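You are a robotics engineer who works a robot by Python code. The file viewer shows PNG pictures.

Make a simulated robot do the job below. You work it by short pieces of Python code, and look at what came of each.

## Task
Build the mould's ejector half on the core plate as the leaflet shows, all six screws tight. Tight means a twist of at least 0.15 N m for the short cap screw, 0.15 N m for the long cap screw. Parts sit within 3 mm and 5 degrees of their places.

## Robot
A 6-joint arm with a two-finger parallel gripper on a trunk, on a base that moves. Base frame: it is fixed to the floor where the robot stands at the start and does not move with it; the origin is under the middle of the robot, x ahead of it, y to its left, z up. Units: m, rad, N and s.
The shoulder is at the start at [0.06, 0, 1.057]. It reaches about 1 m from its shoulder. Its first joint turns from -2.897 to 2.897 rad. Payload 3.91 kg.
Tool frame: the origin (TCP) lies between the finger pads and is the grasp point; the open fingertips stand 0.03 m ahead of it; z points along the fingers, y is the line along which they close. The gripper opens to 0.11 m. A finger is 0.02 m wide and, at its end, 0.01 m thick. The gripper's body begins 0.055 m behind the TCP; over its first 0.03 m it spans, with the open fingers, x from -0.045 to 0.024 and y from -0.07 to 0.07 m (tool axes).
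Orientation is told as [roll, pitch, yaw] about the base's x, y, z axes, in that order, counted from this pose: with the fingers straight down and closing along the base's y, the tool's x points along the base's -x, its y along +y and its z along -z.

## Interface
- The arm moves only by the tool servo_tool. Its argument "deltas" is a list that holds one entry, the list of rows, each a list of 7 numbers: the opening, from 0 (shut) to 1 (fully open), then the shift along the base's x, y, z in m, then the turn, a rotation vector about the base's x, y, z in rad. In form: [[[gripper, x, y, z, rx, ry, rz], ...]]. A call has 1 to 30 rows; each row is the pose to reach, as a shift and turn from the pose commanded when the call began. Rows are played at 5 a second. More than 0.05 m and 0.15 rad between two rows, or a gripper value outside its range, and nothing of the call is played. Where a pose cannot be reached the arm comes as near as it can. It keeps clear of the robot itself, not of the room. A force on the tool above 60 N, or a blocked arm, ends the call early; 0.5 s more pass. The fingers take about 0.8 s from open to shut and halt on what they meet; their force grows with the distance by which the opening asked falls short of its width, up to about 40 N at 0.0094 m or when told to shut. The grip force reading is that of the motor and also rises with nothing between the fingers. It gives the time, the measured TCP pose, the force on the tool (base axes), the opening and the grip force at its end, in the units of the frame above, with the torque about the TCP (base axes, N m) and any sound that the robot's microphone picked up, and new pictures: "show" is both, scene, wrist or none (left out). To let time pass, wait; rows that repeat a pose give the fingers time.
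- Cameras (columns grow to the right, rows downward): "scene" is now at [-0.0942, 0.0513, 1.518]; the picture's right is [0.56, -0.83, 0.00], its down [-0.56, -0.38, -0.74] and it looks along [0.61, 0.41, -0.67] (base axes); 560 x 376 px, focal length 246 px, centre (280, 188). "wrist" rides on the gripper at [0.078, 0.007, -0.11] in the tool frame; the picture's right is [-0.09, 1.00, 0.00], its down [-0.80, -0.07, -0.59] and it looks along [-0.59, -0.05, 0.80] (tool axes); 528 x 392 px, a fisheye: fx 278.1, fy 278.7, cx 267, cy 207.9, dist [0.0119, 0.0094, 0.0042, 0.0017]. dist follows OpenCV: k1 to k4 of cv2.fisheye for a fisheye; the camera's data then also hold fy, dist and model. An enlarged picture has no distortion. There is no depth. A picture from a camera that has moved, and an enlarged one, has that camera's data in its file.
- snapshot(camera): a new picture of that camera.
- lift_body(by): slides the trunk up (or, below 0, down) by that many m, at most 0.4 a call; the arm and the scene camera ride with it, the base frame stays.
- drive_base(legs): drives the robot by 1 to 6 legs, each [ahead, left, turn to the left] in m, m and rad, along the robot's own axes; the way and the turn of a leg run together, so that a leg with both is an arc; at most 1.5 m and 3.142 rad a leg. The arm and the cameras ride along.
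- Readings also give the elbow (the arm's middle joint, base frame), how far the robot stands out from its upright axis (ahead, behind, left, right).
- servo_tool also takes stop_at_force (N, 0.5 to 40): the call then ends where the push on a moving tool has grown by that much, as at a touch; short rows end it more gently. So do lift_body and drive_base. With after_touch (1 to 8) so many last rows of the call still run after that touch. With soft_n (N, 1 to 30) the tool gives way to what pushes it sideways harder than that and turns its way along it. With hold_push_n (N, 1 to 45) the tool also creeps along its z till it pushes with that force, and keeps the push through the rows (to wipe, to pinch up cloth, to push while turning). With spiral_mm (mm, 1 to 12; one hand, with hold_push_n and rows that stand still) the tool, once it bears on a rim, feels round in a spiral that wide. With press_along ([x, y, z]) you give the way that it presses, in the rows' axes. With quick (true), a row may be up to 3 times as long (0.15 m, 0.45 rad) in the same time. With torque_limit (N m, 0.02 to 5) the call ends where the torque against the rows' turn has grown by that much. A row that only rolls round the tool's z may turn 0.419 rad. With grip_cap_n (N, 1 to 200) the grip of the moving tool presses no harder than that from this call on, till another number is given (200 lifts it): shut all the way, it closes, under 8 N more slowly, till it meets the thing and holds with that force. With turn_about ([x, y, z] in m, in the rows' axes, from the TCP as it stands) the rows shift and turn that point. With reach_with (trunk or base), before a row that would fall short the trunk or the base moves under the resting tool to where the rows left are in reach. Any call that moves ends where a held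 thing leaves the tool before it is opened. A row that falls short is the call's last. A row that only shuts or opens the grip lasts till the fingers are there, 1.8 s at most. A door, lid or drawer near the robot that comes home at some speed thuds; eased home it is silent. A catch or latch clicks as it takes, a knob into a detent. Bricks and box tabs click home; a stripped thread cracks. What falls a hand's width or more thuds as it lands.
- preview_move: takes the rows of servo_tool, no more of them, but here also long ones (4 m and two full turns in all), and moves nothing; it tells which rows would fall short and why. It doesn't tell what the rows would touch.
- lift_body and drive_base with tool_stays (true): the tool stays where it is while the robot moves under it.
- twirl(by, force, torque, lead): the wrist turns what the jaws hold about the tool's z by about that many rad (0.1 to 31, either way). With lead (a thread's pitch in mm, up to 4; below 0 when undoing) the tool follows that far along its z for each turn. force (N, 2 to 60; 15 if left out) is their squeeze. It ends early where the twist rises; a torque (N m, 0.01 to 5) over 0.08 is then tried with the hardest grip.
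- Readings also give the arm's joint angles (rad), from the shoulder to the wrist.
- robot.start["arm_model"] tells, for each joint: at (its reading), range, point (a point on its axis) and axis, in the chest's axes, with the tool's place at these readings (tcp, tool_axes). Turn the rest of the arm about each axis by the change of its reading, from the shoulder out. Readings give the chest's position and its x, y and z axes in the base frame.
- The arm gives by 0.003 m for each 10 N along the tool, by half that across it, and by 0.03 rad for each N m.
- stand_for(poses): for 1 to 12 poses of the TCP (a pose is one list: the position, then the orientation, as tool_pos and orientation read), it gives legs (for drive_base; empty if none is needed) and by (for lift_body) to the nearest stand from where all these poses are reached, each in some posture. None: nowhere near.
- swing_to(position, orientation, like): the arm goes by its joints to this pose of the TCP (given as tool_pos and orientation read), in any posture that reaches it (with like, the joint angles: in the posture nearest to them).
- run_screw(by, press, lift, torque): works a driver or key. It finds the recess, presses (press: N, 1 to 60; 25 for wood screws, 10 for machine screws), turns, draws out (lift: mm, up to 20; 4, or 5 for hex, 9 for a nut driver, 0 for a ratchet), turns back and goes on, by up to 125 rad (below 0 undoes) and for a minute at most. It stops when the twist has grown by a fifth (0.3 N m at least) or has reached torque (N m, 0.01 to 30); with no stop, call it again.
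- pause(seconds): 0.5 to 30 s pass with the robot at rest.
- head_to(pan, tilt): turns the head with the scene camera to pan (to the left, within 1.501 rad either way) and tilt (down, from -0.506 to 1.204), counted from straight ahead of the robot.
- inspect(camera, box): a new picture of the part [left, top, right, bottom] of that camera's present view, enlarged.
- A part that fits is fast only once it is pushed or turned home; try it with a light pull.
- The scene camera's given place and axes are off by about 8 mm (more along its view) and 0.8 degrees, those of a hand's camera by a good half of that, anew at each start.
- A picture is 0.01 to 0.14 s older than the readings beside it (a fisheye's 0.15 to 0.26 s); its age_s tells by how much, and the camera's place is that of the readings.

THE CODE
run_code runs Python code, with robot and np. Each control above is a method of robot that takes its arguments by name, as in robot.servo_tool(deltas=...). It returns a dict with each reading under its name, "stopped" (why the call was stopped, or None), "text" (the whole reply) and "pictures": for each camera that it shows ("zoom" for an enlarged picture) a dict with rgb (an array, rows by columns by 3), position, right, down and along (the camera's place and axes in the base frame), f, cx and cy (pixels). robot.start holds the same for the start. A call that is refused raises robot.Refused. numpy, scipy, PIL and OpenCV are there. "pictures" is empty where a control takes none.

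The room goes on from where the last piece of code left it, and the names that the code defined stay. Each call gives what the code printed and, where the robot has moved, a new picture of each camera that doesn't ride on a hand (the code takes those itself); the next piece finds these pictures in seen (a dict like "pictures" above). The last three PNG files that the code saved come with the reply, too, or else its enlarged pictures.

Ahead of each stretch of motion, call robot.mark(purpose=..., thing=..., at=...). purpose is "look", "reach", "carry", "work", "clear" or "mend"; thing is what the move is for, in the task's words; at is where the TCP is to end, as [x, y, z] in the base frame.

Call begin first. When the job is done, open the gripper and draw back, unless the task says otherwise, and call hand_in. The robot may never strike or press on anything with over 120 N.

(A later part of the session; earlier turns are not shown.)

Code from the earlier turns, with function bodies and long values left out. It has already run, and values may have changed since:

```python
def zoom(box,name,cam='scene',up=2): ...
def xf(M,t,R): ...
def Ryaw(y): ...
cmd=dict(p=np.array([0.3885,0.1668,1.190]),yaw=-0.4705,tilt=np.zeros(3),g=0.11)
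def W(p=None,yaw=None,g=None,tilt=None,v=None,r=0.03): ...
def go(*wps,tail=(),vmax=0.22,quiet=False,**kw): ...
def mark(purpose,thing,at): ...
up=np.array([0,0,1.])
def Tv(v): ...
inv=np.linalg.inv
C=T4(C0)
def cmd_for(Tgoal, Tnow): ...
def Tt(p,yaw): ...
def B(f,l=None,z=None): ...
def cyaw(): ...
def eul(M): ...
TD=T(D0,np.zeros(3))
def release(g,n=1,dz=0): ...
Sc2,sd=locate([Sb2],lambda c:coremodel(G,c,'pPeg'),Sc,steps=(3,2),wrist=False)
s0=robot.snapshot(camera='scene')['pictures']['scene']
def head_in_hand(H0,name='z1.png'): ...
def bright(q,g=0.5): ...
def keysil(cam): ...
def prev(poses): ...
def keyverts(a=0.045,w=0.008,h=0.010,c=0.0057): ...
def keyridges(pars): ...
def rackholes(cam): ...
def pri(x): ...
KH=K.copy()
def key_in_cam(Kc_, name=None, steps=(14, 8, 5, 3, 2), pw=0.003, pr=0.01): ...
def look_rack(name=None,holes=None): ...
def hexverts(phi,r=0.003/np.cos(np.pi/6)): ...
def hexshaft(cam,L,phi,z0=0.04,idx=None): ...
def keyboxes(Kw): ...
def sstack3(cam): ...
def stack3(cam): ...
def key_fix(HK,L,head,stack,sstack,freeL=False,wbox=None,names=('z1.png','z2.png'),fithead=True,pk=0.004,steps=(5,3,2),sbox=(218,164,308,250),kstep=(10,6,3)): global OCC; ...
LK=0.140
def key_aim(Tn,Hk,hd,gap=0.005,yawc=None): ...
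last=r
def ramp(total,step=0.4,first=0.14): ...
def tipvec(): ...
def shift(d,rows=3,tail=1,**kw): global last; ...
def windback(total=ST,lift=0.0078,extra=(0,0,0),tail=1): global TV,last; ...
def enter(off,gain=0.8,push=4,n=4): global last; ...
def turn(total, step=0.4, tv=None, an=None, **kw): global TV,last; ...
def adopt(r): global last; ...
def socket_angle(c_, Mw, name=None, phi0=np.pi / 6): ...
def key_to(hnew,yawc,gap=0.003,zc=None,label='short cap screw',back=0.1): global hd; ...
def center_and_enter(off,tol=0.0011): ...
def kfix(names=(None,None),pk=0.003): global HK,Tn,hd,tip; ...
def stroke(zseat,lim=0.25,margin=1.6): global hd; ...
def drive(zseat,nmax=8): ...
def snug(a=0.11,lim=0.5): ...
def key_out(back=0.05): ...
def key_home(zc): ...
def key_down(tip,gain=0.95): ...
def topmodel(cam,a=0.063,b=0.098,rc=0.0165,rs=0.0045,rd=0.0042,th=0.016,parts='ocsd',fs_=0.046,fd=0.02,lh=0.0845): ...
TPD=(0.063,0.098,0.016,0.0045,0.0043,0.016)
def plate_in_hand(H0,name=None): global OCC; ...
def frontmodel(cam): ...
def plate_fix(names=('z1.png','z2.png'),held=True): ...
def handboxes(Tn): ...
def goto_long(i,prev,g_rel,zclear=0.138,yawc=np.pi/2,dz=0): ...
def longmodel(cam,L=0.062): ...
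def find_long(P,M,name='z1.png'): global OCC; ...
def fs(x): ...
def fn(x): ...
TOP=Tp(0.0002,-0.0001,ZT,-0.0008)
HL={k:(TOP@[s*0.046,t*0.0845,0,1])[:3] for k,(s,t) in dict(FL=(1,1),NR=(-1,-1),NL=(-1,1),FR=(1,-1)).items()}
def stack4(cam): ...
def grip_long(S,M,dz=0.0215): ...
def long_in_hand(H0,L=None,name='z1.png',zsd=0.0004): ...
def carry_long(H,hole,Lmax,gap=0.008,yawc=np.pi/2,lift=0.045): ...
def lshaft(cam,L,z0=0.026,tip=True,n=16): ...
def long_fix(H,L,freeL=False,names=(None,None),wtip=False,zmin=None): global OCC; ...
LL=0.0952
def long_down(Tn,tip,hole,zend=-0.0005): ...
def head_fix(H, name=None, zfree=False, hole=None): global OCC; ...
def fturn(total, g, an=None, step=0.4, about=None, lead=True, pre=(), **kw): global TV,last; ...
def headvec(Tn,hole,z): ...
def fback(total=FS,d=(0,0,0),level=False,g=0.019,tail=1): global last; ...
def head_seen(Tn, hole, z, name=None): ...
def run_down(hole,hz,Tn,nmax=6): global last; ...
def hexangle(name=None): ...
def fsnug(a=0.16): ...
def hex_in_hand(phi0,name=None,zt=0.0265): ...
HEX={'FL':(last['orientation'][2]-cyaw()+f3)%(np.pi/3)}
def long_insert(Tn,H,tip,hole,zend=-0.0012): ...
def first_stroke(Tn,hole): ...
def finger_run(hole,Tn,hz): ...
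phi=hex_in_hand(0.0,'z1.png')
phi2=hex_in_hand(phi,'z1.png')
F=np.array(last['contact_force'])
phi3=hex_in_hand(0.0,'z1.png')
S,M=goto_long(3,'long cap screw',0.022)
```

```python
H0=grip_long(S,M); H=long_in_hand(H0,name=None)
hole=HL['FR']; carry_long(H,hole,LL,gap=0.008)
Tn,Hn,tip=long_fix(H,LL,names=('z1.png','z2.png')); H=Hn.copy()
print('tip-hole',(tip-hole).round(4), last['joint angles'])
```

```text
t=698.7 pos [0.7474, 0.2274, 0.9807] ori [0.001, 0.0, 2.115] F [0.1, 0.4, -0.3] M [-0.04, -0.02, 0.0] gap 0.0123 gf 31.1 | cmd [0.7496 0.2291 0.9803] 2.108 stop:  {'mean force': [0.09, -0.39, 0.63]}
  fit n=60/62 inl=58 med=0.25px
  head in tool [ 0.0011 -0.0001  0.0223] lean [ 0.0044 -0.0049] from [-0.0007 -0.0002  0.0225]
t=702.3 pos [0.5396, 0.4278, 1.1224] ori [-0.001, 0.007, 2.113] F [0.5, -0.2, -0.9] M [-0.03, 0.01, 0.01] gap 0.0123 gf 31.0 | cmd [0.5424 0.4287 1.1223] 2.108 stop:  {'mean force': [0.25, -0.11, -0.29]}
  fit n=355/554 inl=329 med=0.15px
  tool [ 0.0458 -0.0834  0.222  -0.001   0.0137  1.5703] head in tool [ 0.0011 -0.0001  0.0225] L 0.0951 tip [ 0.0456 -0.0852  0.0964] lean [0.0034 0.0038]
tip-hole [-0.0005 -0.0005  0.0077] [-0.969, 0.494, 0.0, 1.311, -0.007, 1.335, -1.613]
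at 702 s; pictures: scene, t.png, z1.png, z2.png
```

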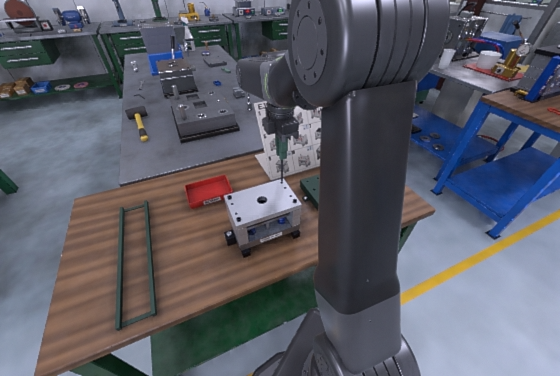

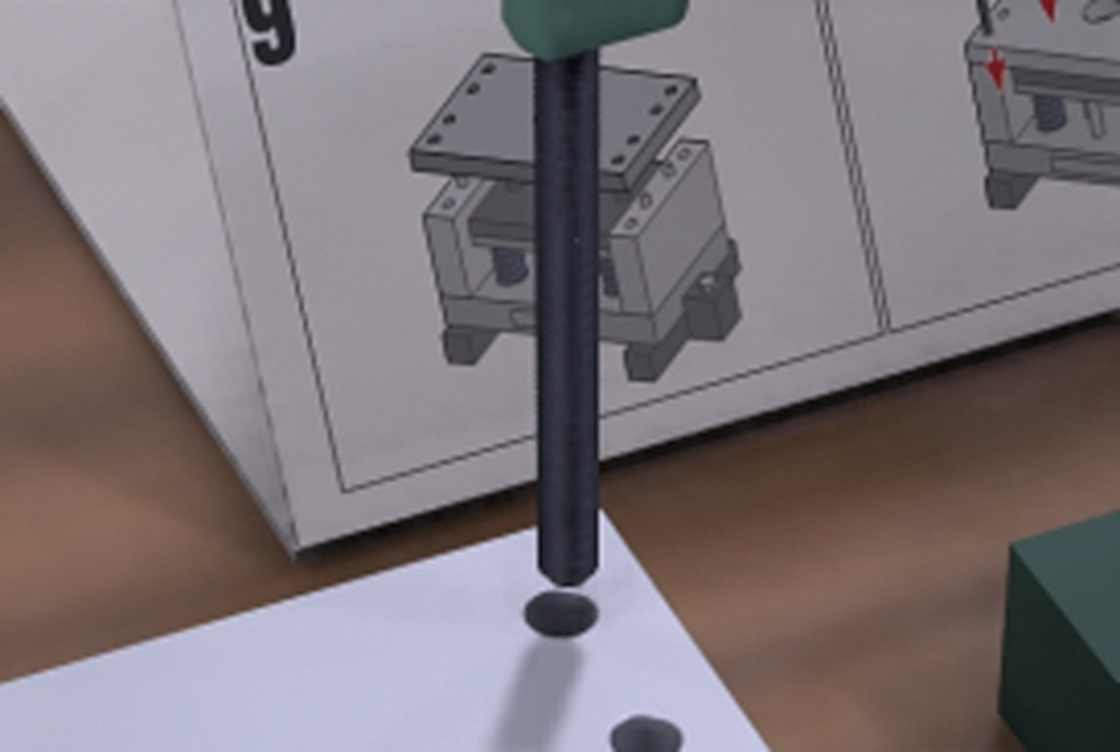

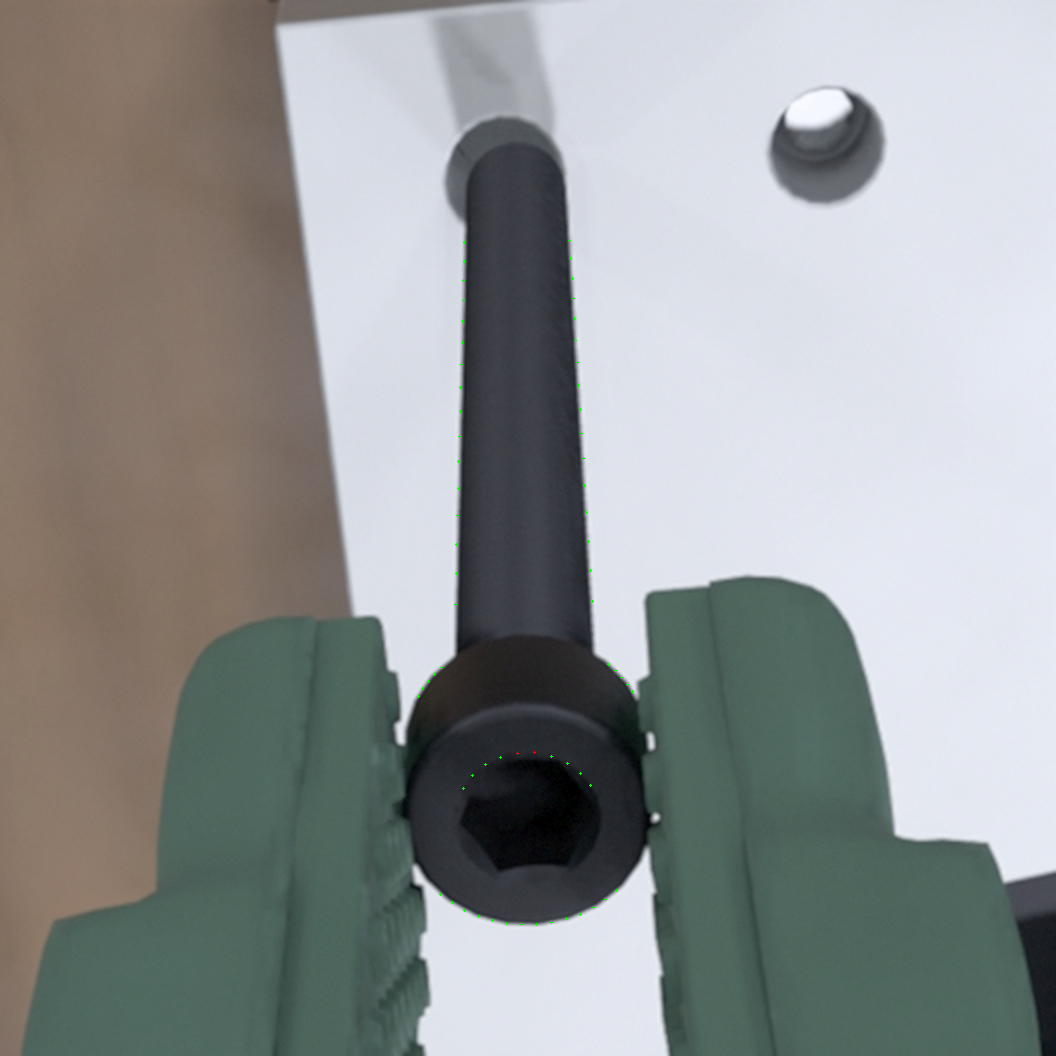

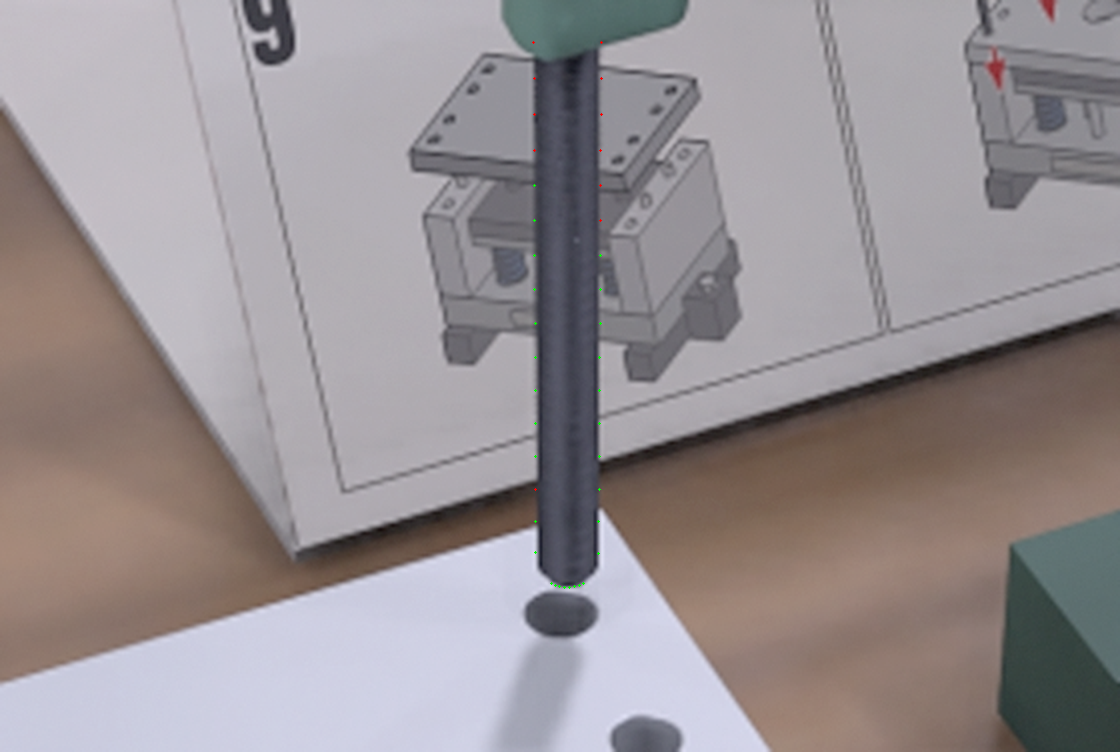

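```python
r=long_insert(Tn,H,tip,hole)
Tn=head_fix(H,'z1.png'); H=head_in_hand(H,'z2.png')
print('head',(Tn@H)[:3,3].round(4),'hole',hole, r['contact_force'], r['joint angles'])
for uv in [(271,181),(330,161)]:
    d=np.array([(uv[0]-s0['cx'])/s0['f'],(uv[1]-s0['cy'])/s0['f'],1.0]);D=Sc2[:3,:3]@d;o=Sc2[:3,3]
    for zt in (-0.04,-0.05):print(uv,zt,(o+D*(zt-o[2])/D[2]).round(3))
```

```text
t=707.7 pos [0.5391, 0.4267, 1.0256] ori [-0.006, 0.01, 2.115] F [-1.2, -4.3, 2.7] M [-0.03, 0.04, -0.02] gap 0.0123 gf 31.1 | cmd [0.5425 0.4288 1.0248] 2.108 stop:  {'mean force': [-1.76, -2.99, 2.49]}
  tool [ 0.0454 -0.0829  0.1238 -0.0052  0.012   1.5706] sd 0.0003 vs readings [ 0.0004 -0.0002 -0.0011]
  fit n=32/34 inl=30 med=0.19px
  head in tool [ 0.0013 -0.0001  0.0224] from [ 0.0011 -0.0001  0.0225]
head [ 0.0456 -0.0844  0.1015] hole [ 0.0461 -0.0846  0.0887] [-1.2, -4.3, 2.7] [-0.972, 0.599, 0.0, 1.45, -0.01, 1.086, -1.606]
(271, 181) -0.04 [ 0.205 -0.11  -0.04 ]
(271, 181) -0.05 [ 0.216 -0.114 -0.05 ]
(330, 161) -0.04 [ 0.222 -0.397 -0.04 ]
(330, 161) -0.05 [ 0.233 -0.406 -0.05 ]
at 708 s; pictures: scene, z1.png, z2.png
```

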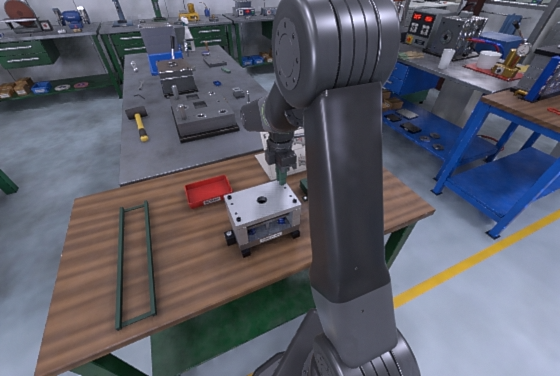

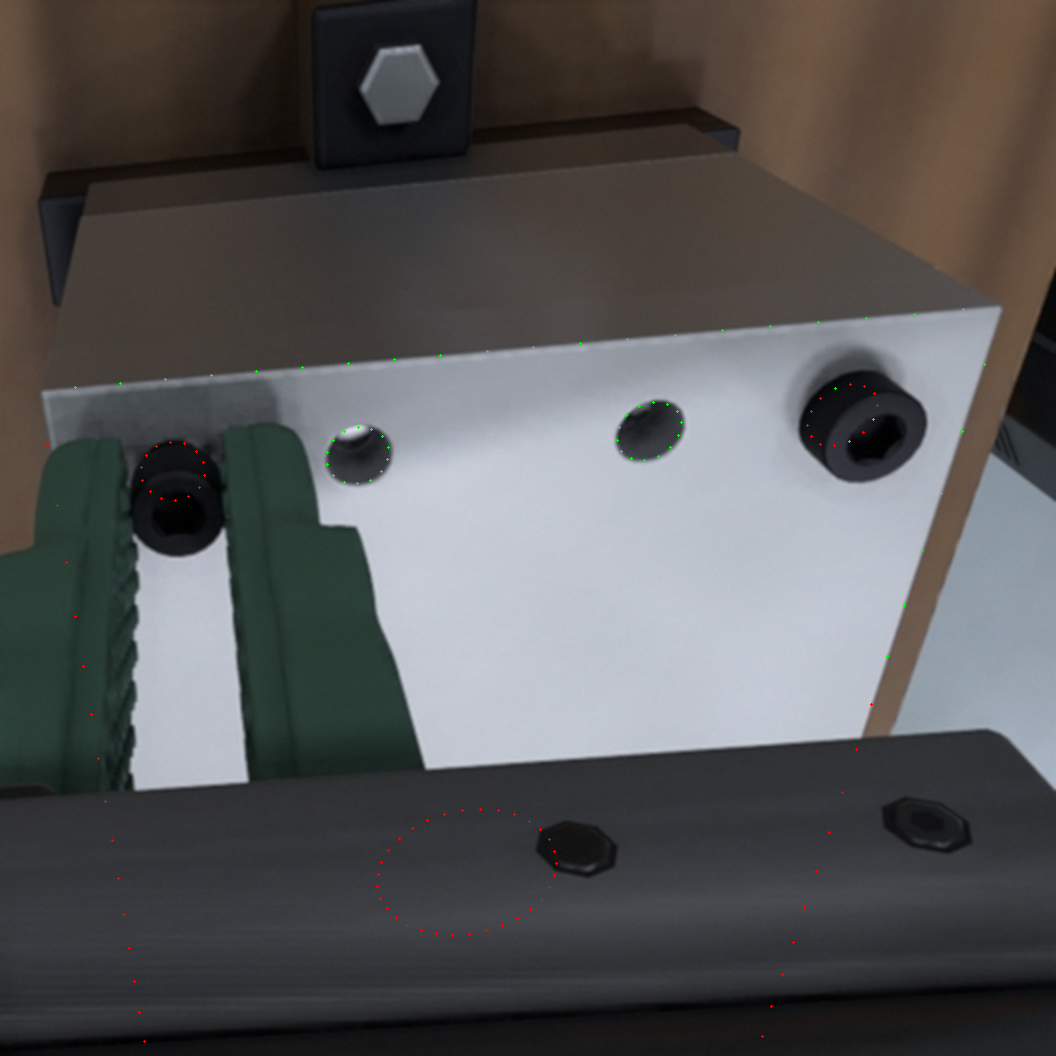

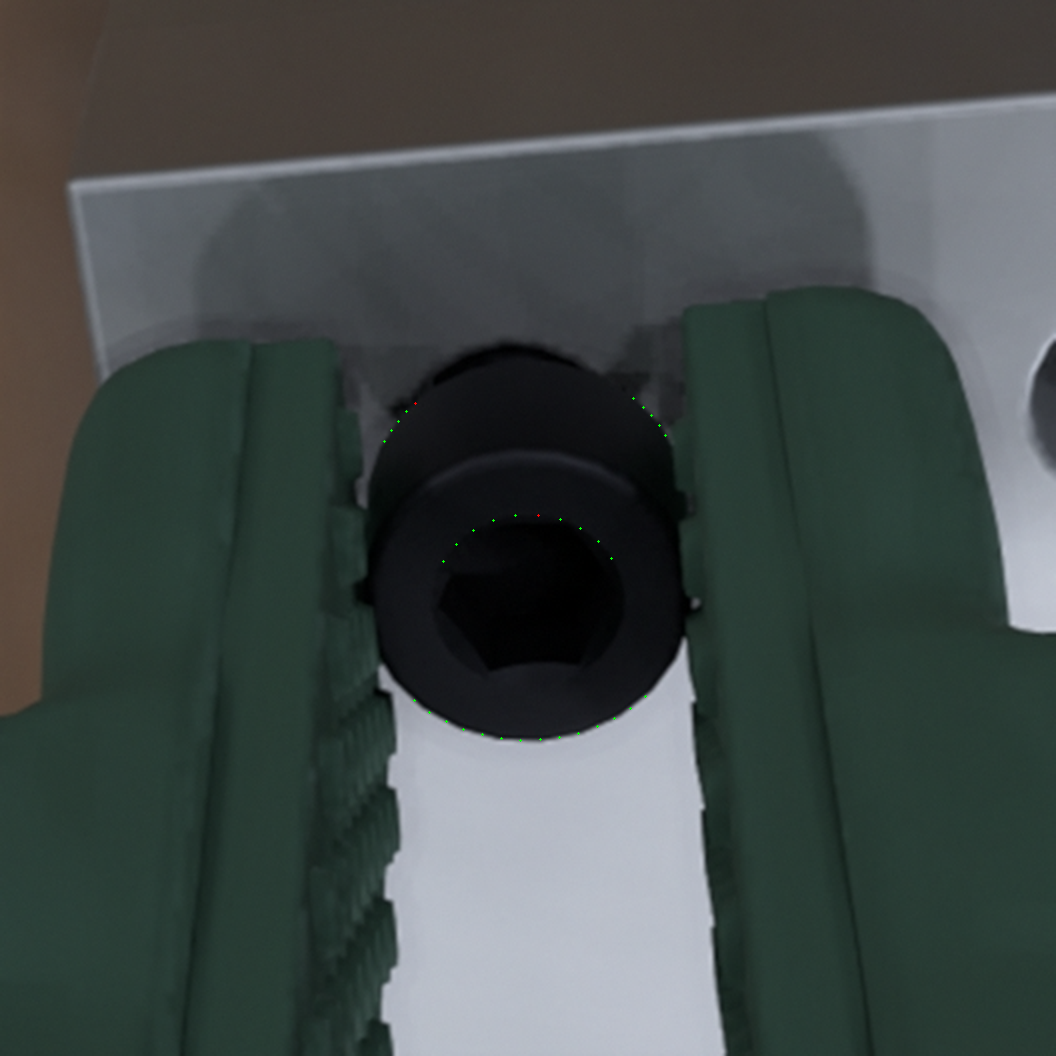

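```python
mark('work','long cap screw',B(hole[0],hole[1],0.1235))
res,hz,Tn=finger_run(hole,Tn,(Tn@H)[2,3])
print(res,hz)
```

```text
first t 711.4 F [-2.4, -2.4, 3.9] M [-0.06, 0.07, 0.01] j6 2.733 
   head 0.1018 expected 0.1006
stroke 5.51 t 722.3 e [-1.8 -0.2 -1.3] F [-0.1, 1.8, -0.3] M [0.03, -0.04, -0.01] gap 0.0122 j6 2.747 
   head 0.1008 expected 0.1007
stroke 5.51 t 731.4 e [-0.8  1.1 -0.8] F [0.4, -2.6, 2.6] M [0.0, -0.01, -0.04] gap 0.0118 j6 2.765 
   head 0.0994 expected 0.0997
stroke 5.49 t 740.0 e [-0.4 -0.4 -0.1] F [1.0, -2.8, 0.2] M [-0.02, -0.01, -0.06] gap 0.012 j6 2.751 
   head 0.0984 expected 0.0984
stroke 5.5 t 749.8 e [1.1 0.4 0.1] F [0.7, -0.5, 0.2] M [0.01, -0.01, 0.06] gap 0.0122 j6 2.756 
   head 0.0966 expected 0.0973
final 0.9 t 757.0 e [ 0.6 -0.7 -0.5] F [1.5, -2.3, 1.8] M [-0.04, 0.01, 0.15] gap 0.0114 j6 0.442 
final 0.09668853985192914
at 757 s; pictures: scene, z2.png
```

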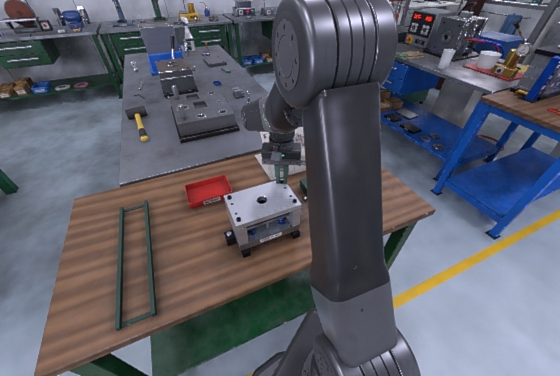

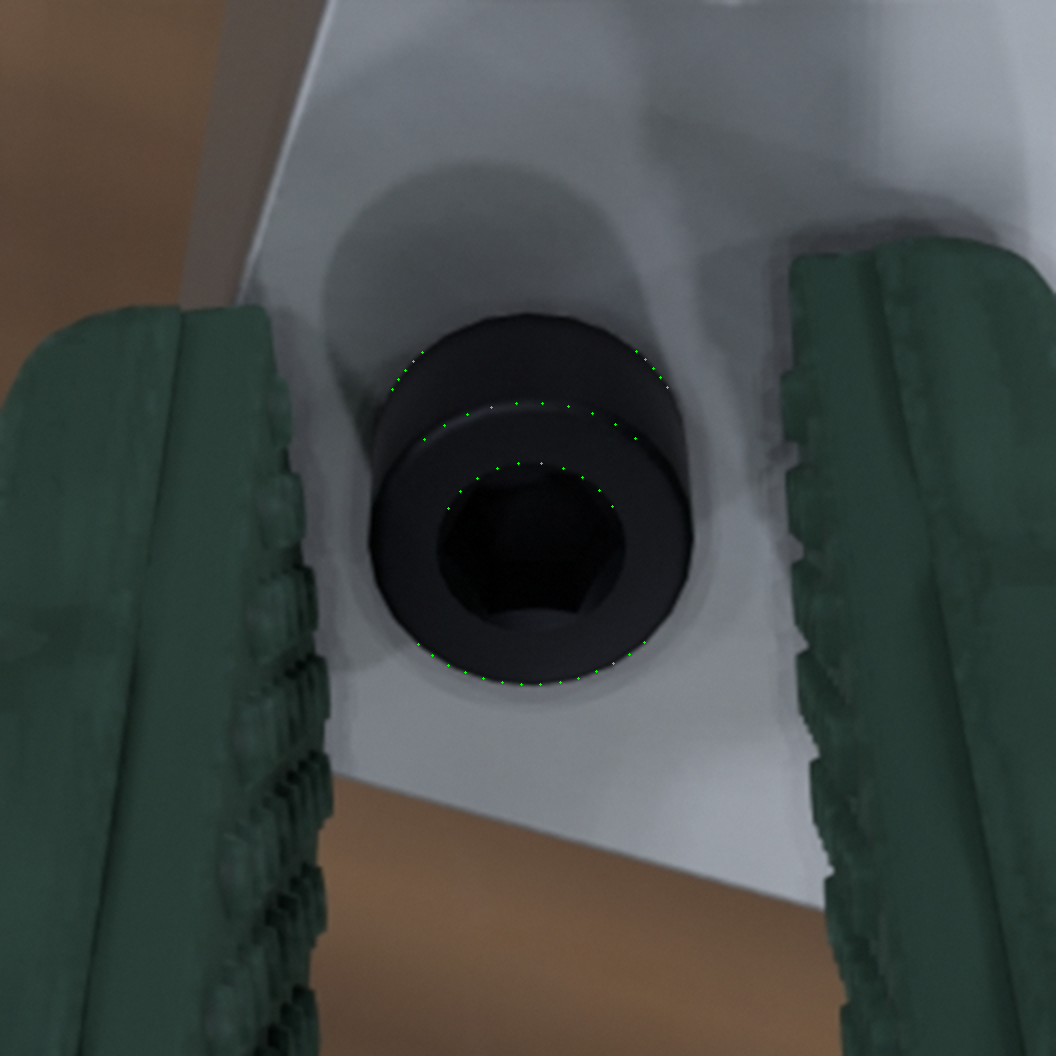

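```python
phiFR=hex_in_hand(0.5,'z1.png');print(phiFR,cmd['yaw']);HEXFR=(cmd['yaw'],phiFR)
names=[n for n,v in globals().items() if callable(v) and hasattr(v,'__code__') and v.__code__.co_filename.startswith(('code','<'))]
print(names)
```

```text
0.1447054842241774 0.04473173942709152
['save', 'zoom', 'camR', 'ray_cam', 'ray', 'proj_cam', 'proj', 'onz', 'tri', 'tf', 'quad', 'info', 'Rz', 'rv', 'corr', 'corepts', 'unpack', 'gray', 'circ', 'seg', 'cyl', 'rect', 'xf', 'esearch', 'efit', 'draw', 'show', 'coremodel', 'fn', 'pri', 'railmodel', 'objfn', 'Rtool', 'Ryaw', 'yawof', 'cmdR', 'brief', 'W', 'plan', 'torows', 'play', 'go', 'mark', 'wz', 'T', 'Tcam', 'Tv', 'vT', 'T4', 'withT', 'Tread', 'bodymask', 'wq', 'camguess', 'locate', 'boxaround', 'handeye', 'fitobj', 'rm', 'fing', 'cmd_for', 'Tt', 'yawT', 'B', 'cyaw', 'eul', 'hit', 'Tp', 'look_core', 'release', 'bluemask', 'springmodel', 'asm', 'sm', 'tiltvec', 'boxfor', 'find_spring', 'wq_nomask', 'inhand_spring', 'tcp_for', 'heres', 'approach_spring', 'grip_spring', 'carry_spring', 'check_spring', 'seat_spring', 'platemodel', 'native2zoom', 'pm', 'smask', 'corerail', 'fnS', 'railsmodel', 'scene_rel', 'pinmodel', 'headmodel', 'find_pin', 'grip_pin', 'inhand_head', 'shaftmodel', 'retmodel', 'coreedges', 'pinbox', 'fnJ', 'tipof', 'stackmodel', 'aim', 'pin_look', 'insert', 'goto_pin', 'inhand_pin', 'carry_pin', 'holeof', 'headbox', 'done_pin', 'joint_pin', 'resync', 'fine', 'down_to', 'home', 'fetch_E', 'joint_fix', 'put_E', 'tipview', 'ejmodel', 'em', 'leanpose', 'f', 'capmodel', 'grip_lean', 'capheld', 'head_in_hand', 'carry_lean', 'blackmodel', 'stack2', 'bright', 'keyverts', 'keysil', 'keymodel', 'rackholes', 'prev', 'keyridges', 'key_in_cam', 'look_rack', 'hexverts', 'hexshaft', 'keyboxes', 'key_fix', 'stack3', 'sstack3', 'key_aim',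 'adopt', 'ramp', 'tipvec', 'turn', 'windback', 'shift', 'enter', 'kfix', 'socket_angle', 'key_to', 'center_and_enter', 'stroke', 'drive', 'snug', 'key_out', 'key_home', 'key_down', 'fs', 'topmodel', 'plate_in_hand', 'frontmodel', 'handboxes', 'plate_fix', 'goto_long', 'longmodel', 'find_long', 'stack4', 'grip_long', 'long_in_hand', 'carry_long', 'lshaft', 'long_fix', 'long_down', 'head_fix', 'fturn', 'headvec', 'fback', 'head_seen', 'run_down', 'hexangle', 'fsnug', 'hex_in_hand', 'long_insert', 'first_stroke', 'finger_run', 'finger_run2']
at 757 s; pictures: z1.png
```

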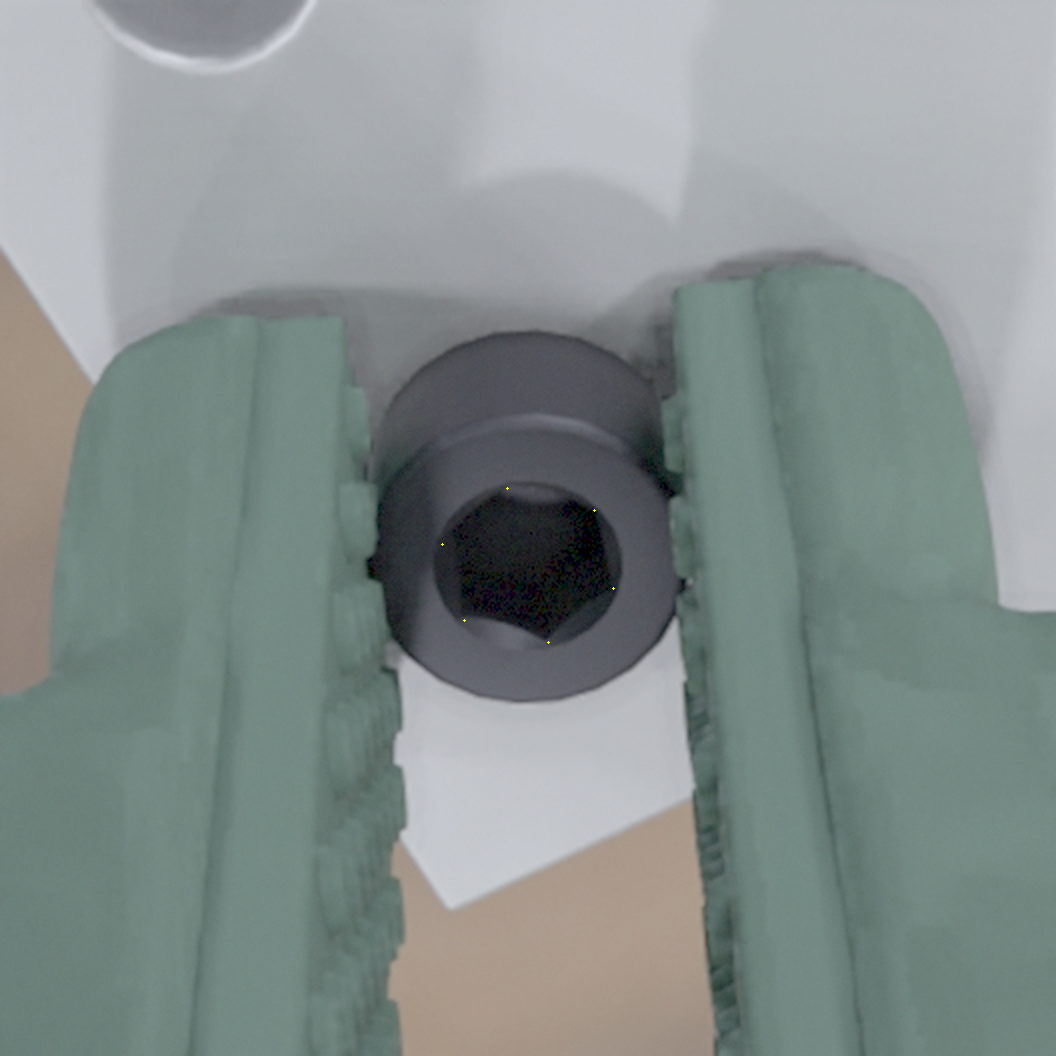

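```python
HEX['FR']=(last['orientation'][2]-0.547+phiFR)%(np.pi/3);HEX['NL']=(-1.063-0.547+phi3)%(np.pi/3)
c0=(inv(C)@np.r_[cmd['p'],1])[:3]
mark('clear','long cap screw',B(c0[0],c0[1],0.14));release(0.022)
mark('reach','hex key',B(KH[:3,3])+0.002*up)
go(W(B(c0[0],c0[1],0.154),r=0.022),W(B(KH[0,3]-0.002,KH[1,3]+0.006,0.162),cyaw(),0.034,np.zeros(3),r=0.015),W(B(KH[0,3],KH[1,3],0.140)),tail=(None,None))
M,Tn=look_rack(None)
Kt=key_in_cam(inv(Tn)@KH,'z1.png');Kn=Tn@Kt;print('key in core',eul(Kn),HEX)
zoom([218,170,308,256],'z2.png');zoom([252,88,345,185],'z3.png');
```

```text
t=761.5 pos [0.7753, 0.149, 1.0423] ori [-0.005, 0.01, 0.553] F [-0.2, 0.5, -0.1] M [-0.04, 0.02, -0.01] gap 0.0338 gf 0.1 | cmd [0.778  0.1489 1.0407] 0.5444 stop:  {'mean force': [0.2, -0.29, 0.06]}
  fit n=132/240 inl=113 med=0.22px
  tool in core [ 0.1034 -0.4432  0.1403 -0.0073  0.0097  0.0089] sd [0.0002 0.0003 0.0003 0.0013 0.0007 0.0006]
  fit n=106/108 inl=99 med=0.24px
key in core [ 0.1049 -0.444   0.0943  0.0016 -0.0024  0.0021] {'FL': np.float64(1.0440716248968938), 'FR': np.float64(0.704903035420775), 'NL': np.float64(0.5932911830449754)}
at 762 s; pictures: scene, z1.png, z2.png, z3.png
```

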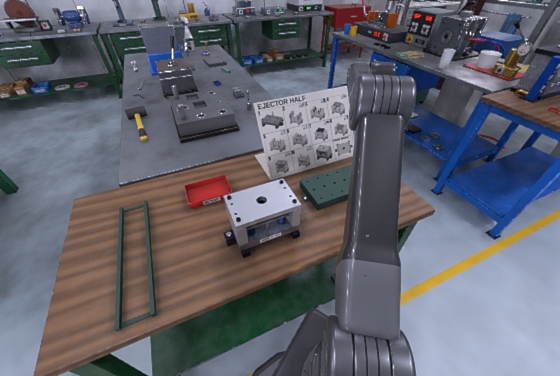

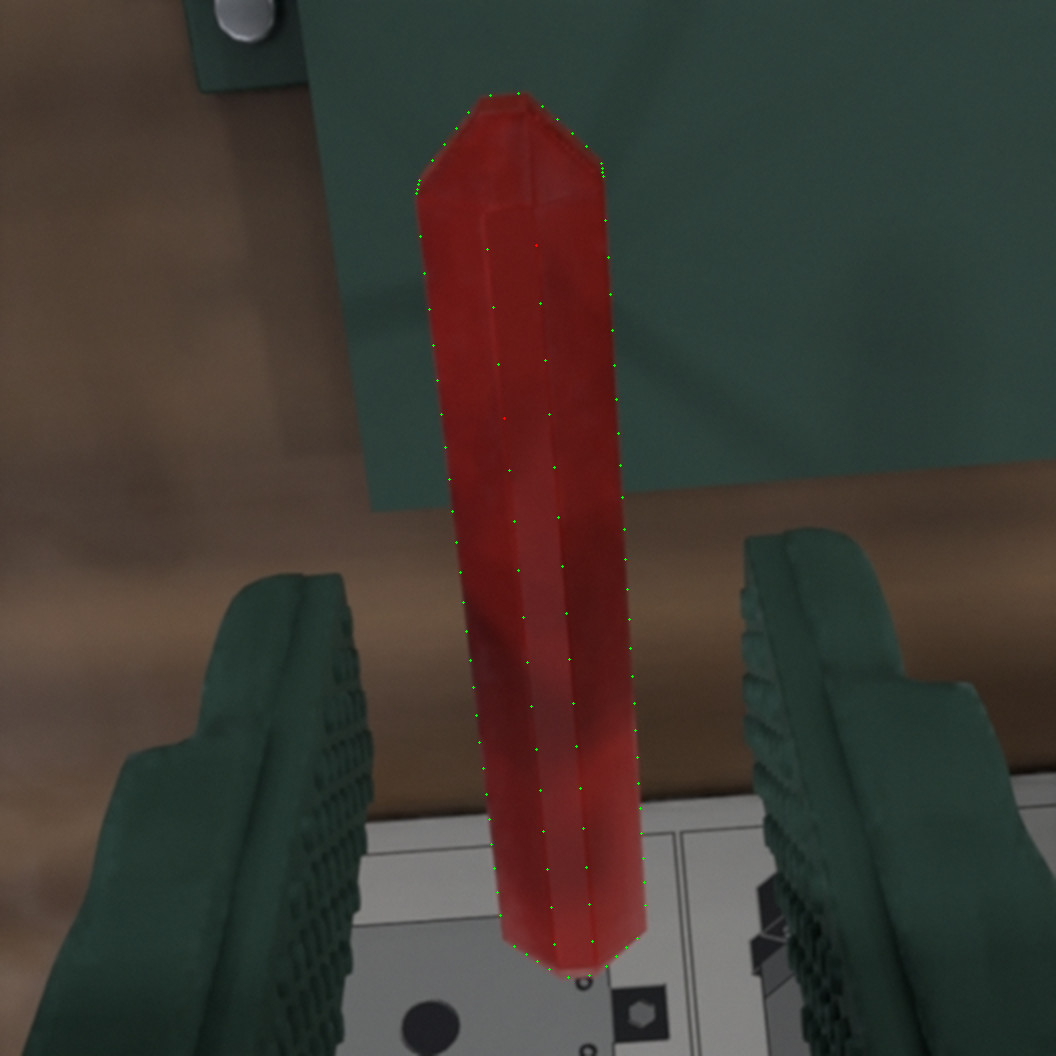

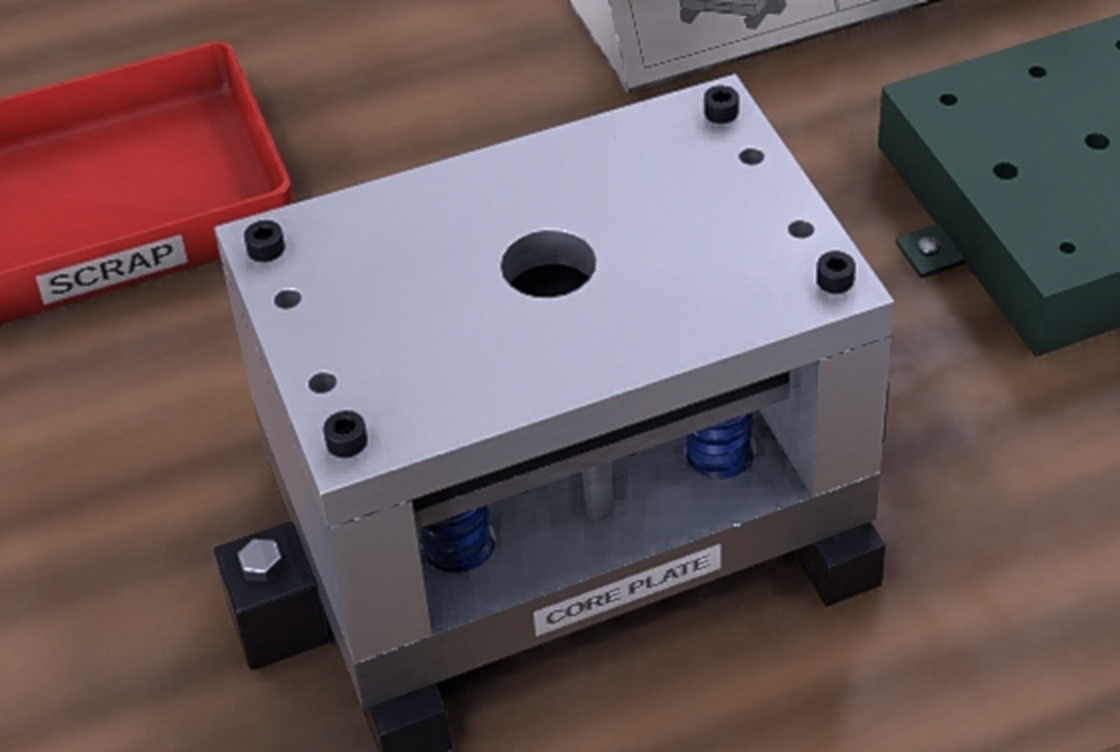

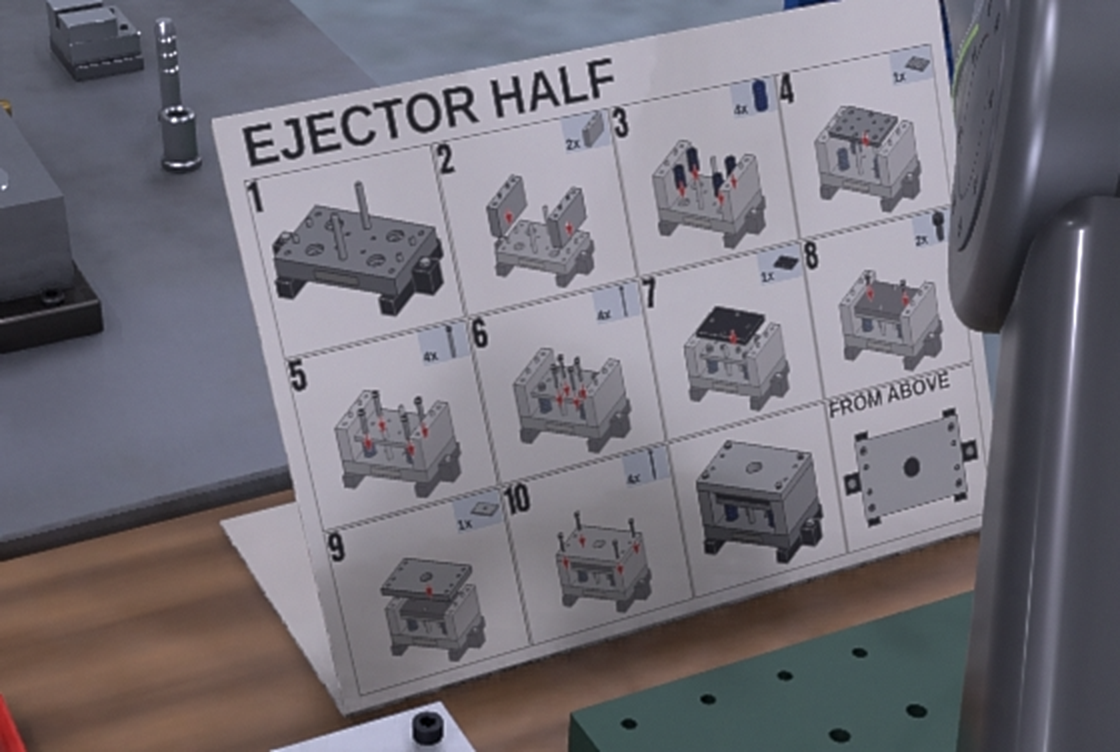

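```python
p,yw,tl=cmd_for(Tt(Kn[:3,3]+0.0018*up,0.001),Tn);tl=0.8*tl
go(W(p+0.012*up,yw,0.028,tl,r=0.003),W(p,g=0.022,v=0.04),vmax=0.1,tail=(0,0,0))
M,Tn=look_rack(None)
Kt=key_in_cam(inv(Tn)@KH,'z1.png');print(eul(TD@Kt),'tip',(Kt@[0,0,-LK,1])[:3],'tip by rack',(inv(Tn)@KH@[0,0,-LK,1])[:3],'by hole',(inv(Tn)@np.r_[KH[:2,3],-0.046,1])[:3])
```

```text
t=763.9 pos [0.7775, 0.1478, 0.9976] ori [0.005, -0.003, 0.546] F [-0.2, 0.1, -0.3] M [-0.02, -0.01, 0.01] gap 0.0151 gf 40.1 | cmd [0.7797 0.1491 0.9965] 0.5365 stop:  {'mean force': [0.24, -0.23, 0.06]}
  fit n=137/240 inl=117 med=0.15px
  tool in core [ 0.1045 -0.4448  0.0966  0.0019 -0.0028  0.0022] sd [0.0001 0.0003 0.0002 0.0012 0.0006 0.0005]
  fit n=53/108 inl=47 med=0.22px
[ 0.0001 -0.     -0.0017 -0.0043  0.0053 -0.0017] tip [ 0.0007 -0.0006  0.1416] tip by rack [-0.0004 -0.0001  0.1425] by hole [-0.0004 -0.0001  0.1426]
at 764 s; pictures: scene, z1.png
```

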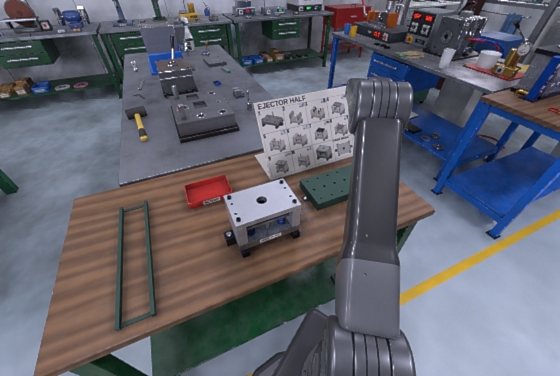

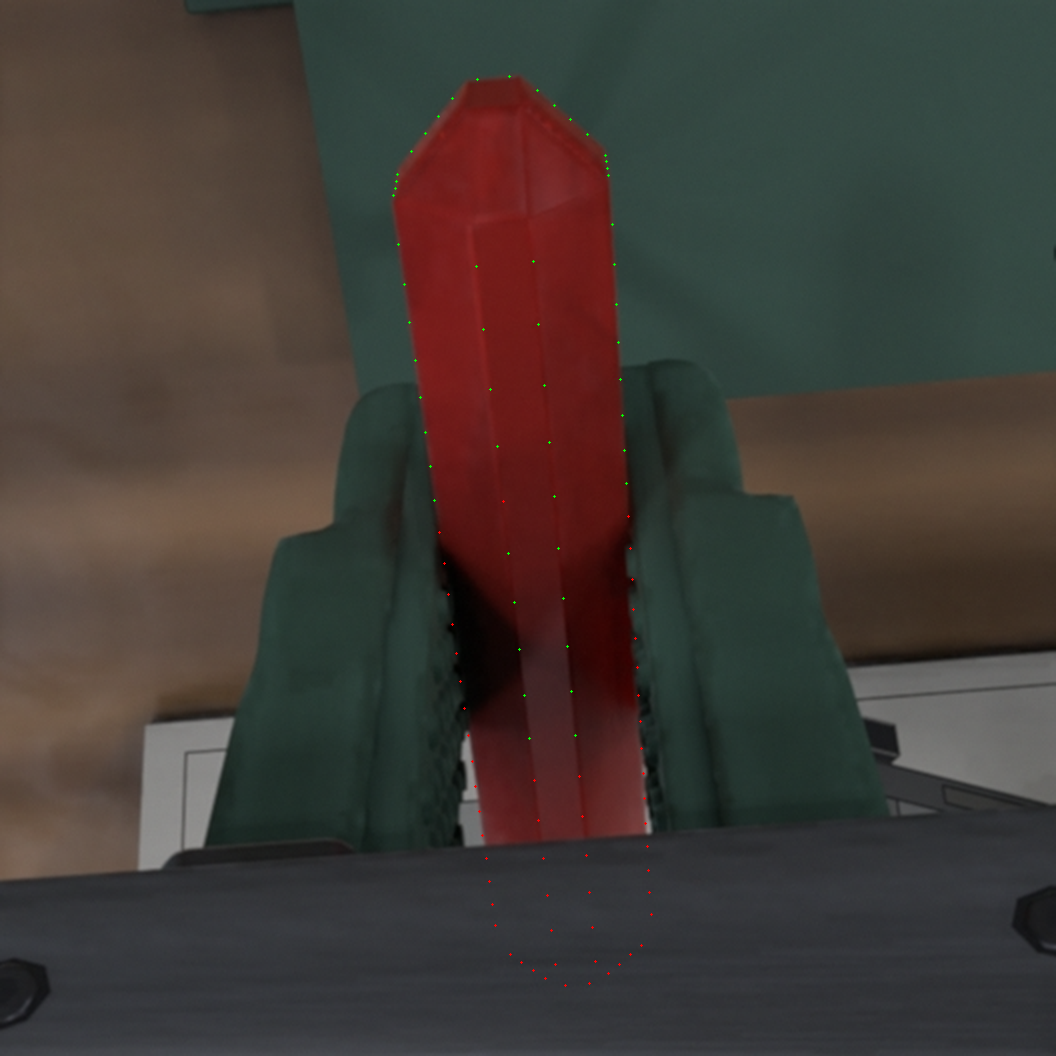

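```python
HK=Kt@Tv(np.r_[0,0,0,0,0,0]);print((HK@[0,0,-LK,1])[:3])
def stack5(cam): return xf(topmodel(0,*TPD,parts='ocd'),TOP[:3,3],TOP[:3,:3])
KST=(stack5,stack5);ZH=0.0969
hd=np.r_[HL['FR'][:2],ZH];yc=HEX['FR']-np.pi/3
tp=(HK@[0,0,-LK,1])[:3];pg=hd+0.004*up-Ryaw(yc)@tp;pe=B(pg)+np.array([0.0025,0.001,0.0005])
c0=cmd['p'].copy();mark('carry','hex key',pe)
go(W(c0+0.04*up,v=0.07,r=0.005),W(c0+0.11*up,r=0.04),W(B(0.075,-0.25,0.266),cyaw()+yc,tilt=np.zeros(3),r=0.06),W(np.r_[pe[:2],B(0,0,0.262)[2]],r=0.012),W(pe+0.005*up,r=0),W(pe,v=0.02),tail=(None,None))
off=kfix(names=('z1.png','z2.png'));print(off,last['joint angles'])
```

```text
[ 0.0007 -0.0006  0.1416]
t=767.9 pos [0.5419, 0.4266, 1.1442] ori [0.0, 0.006, 0.212] F [0.4, 0.6, -1.8] M [0.02, 0.04, -0.03] gap 0.0151 gf 39.8 | cmd [0.5439 0.428  1.1438] 0.2021 stop:  {'mean force': [-0.06, 0.37, -0.52]}
  fit n=465/552 inl=442 med=0.14px
  tool [ 0.0469 -0.0845  0.2442 -0.0014  0.0039 -0.3319] 
  key in tool [ 0.0003 -0.0001 -0.0022  0.0011  0.005  -0.002 ] tip in tool [0.0004 0.0001 0.1422] L 0.14 
  head [ 0.0462 -0.0846  0.0964] tip-head [-0.19  0.32  5.63] lean [ 0.0085 -0.0026]
[-0.0002  0.0004  0.0054] [-0.962, 0.482, 0.0, 1.26, 0.002, 1.401, 0.279]
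at 768 s; pictures: scene, t.png, z1.png, z2.png
```

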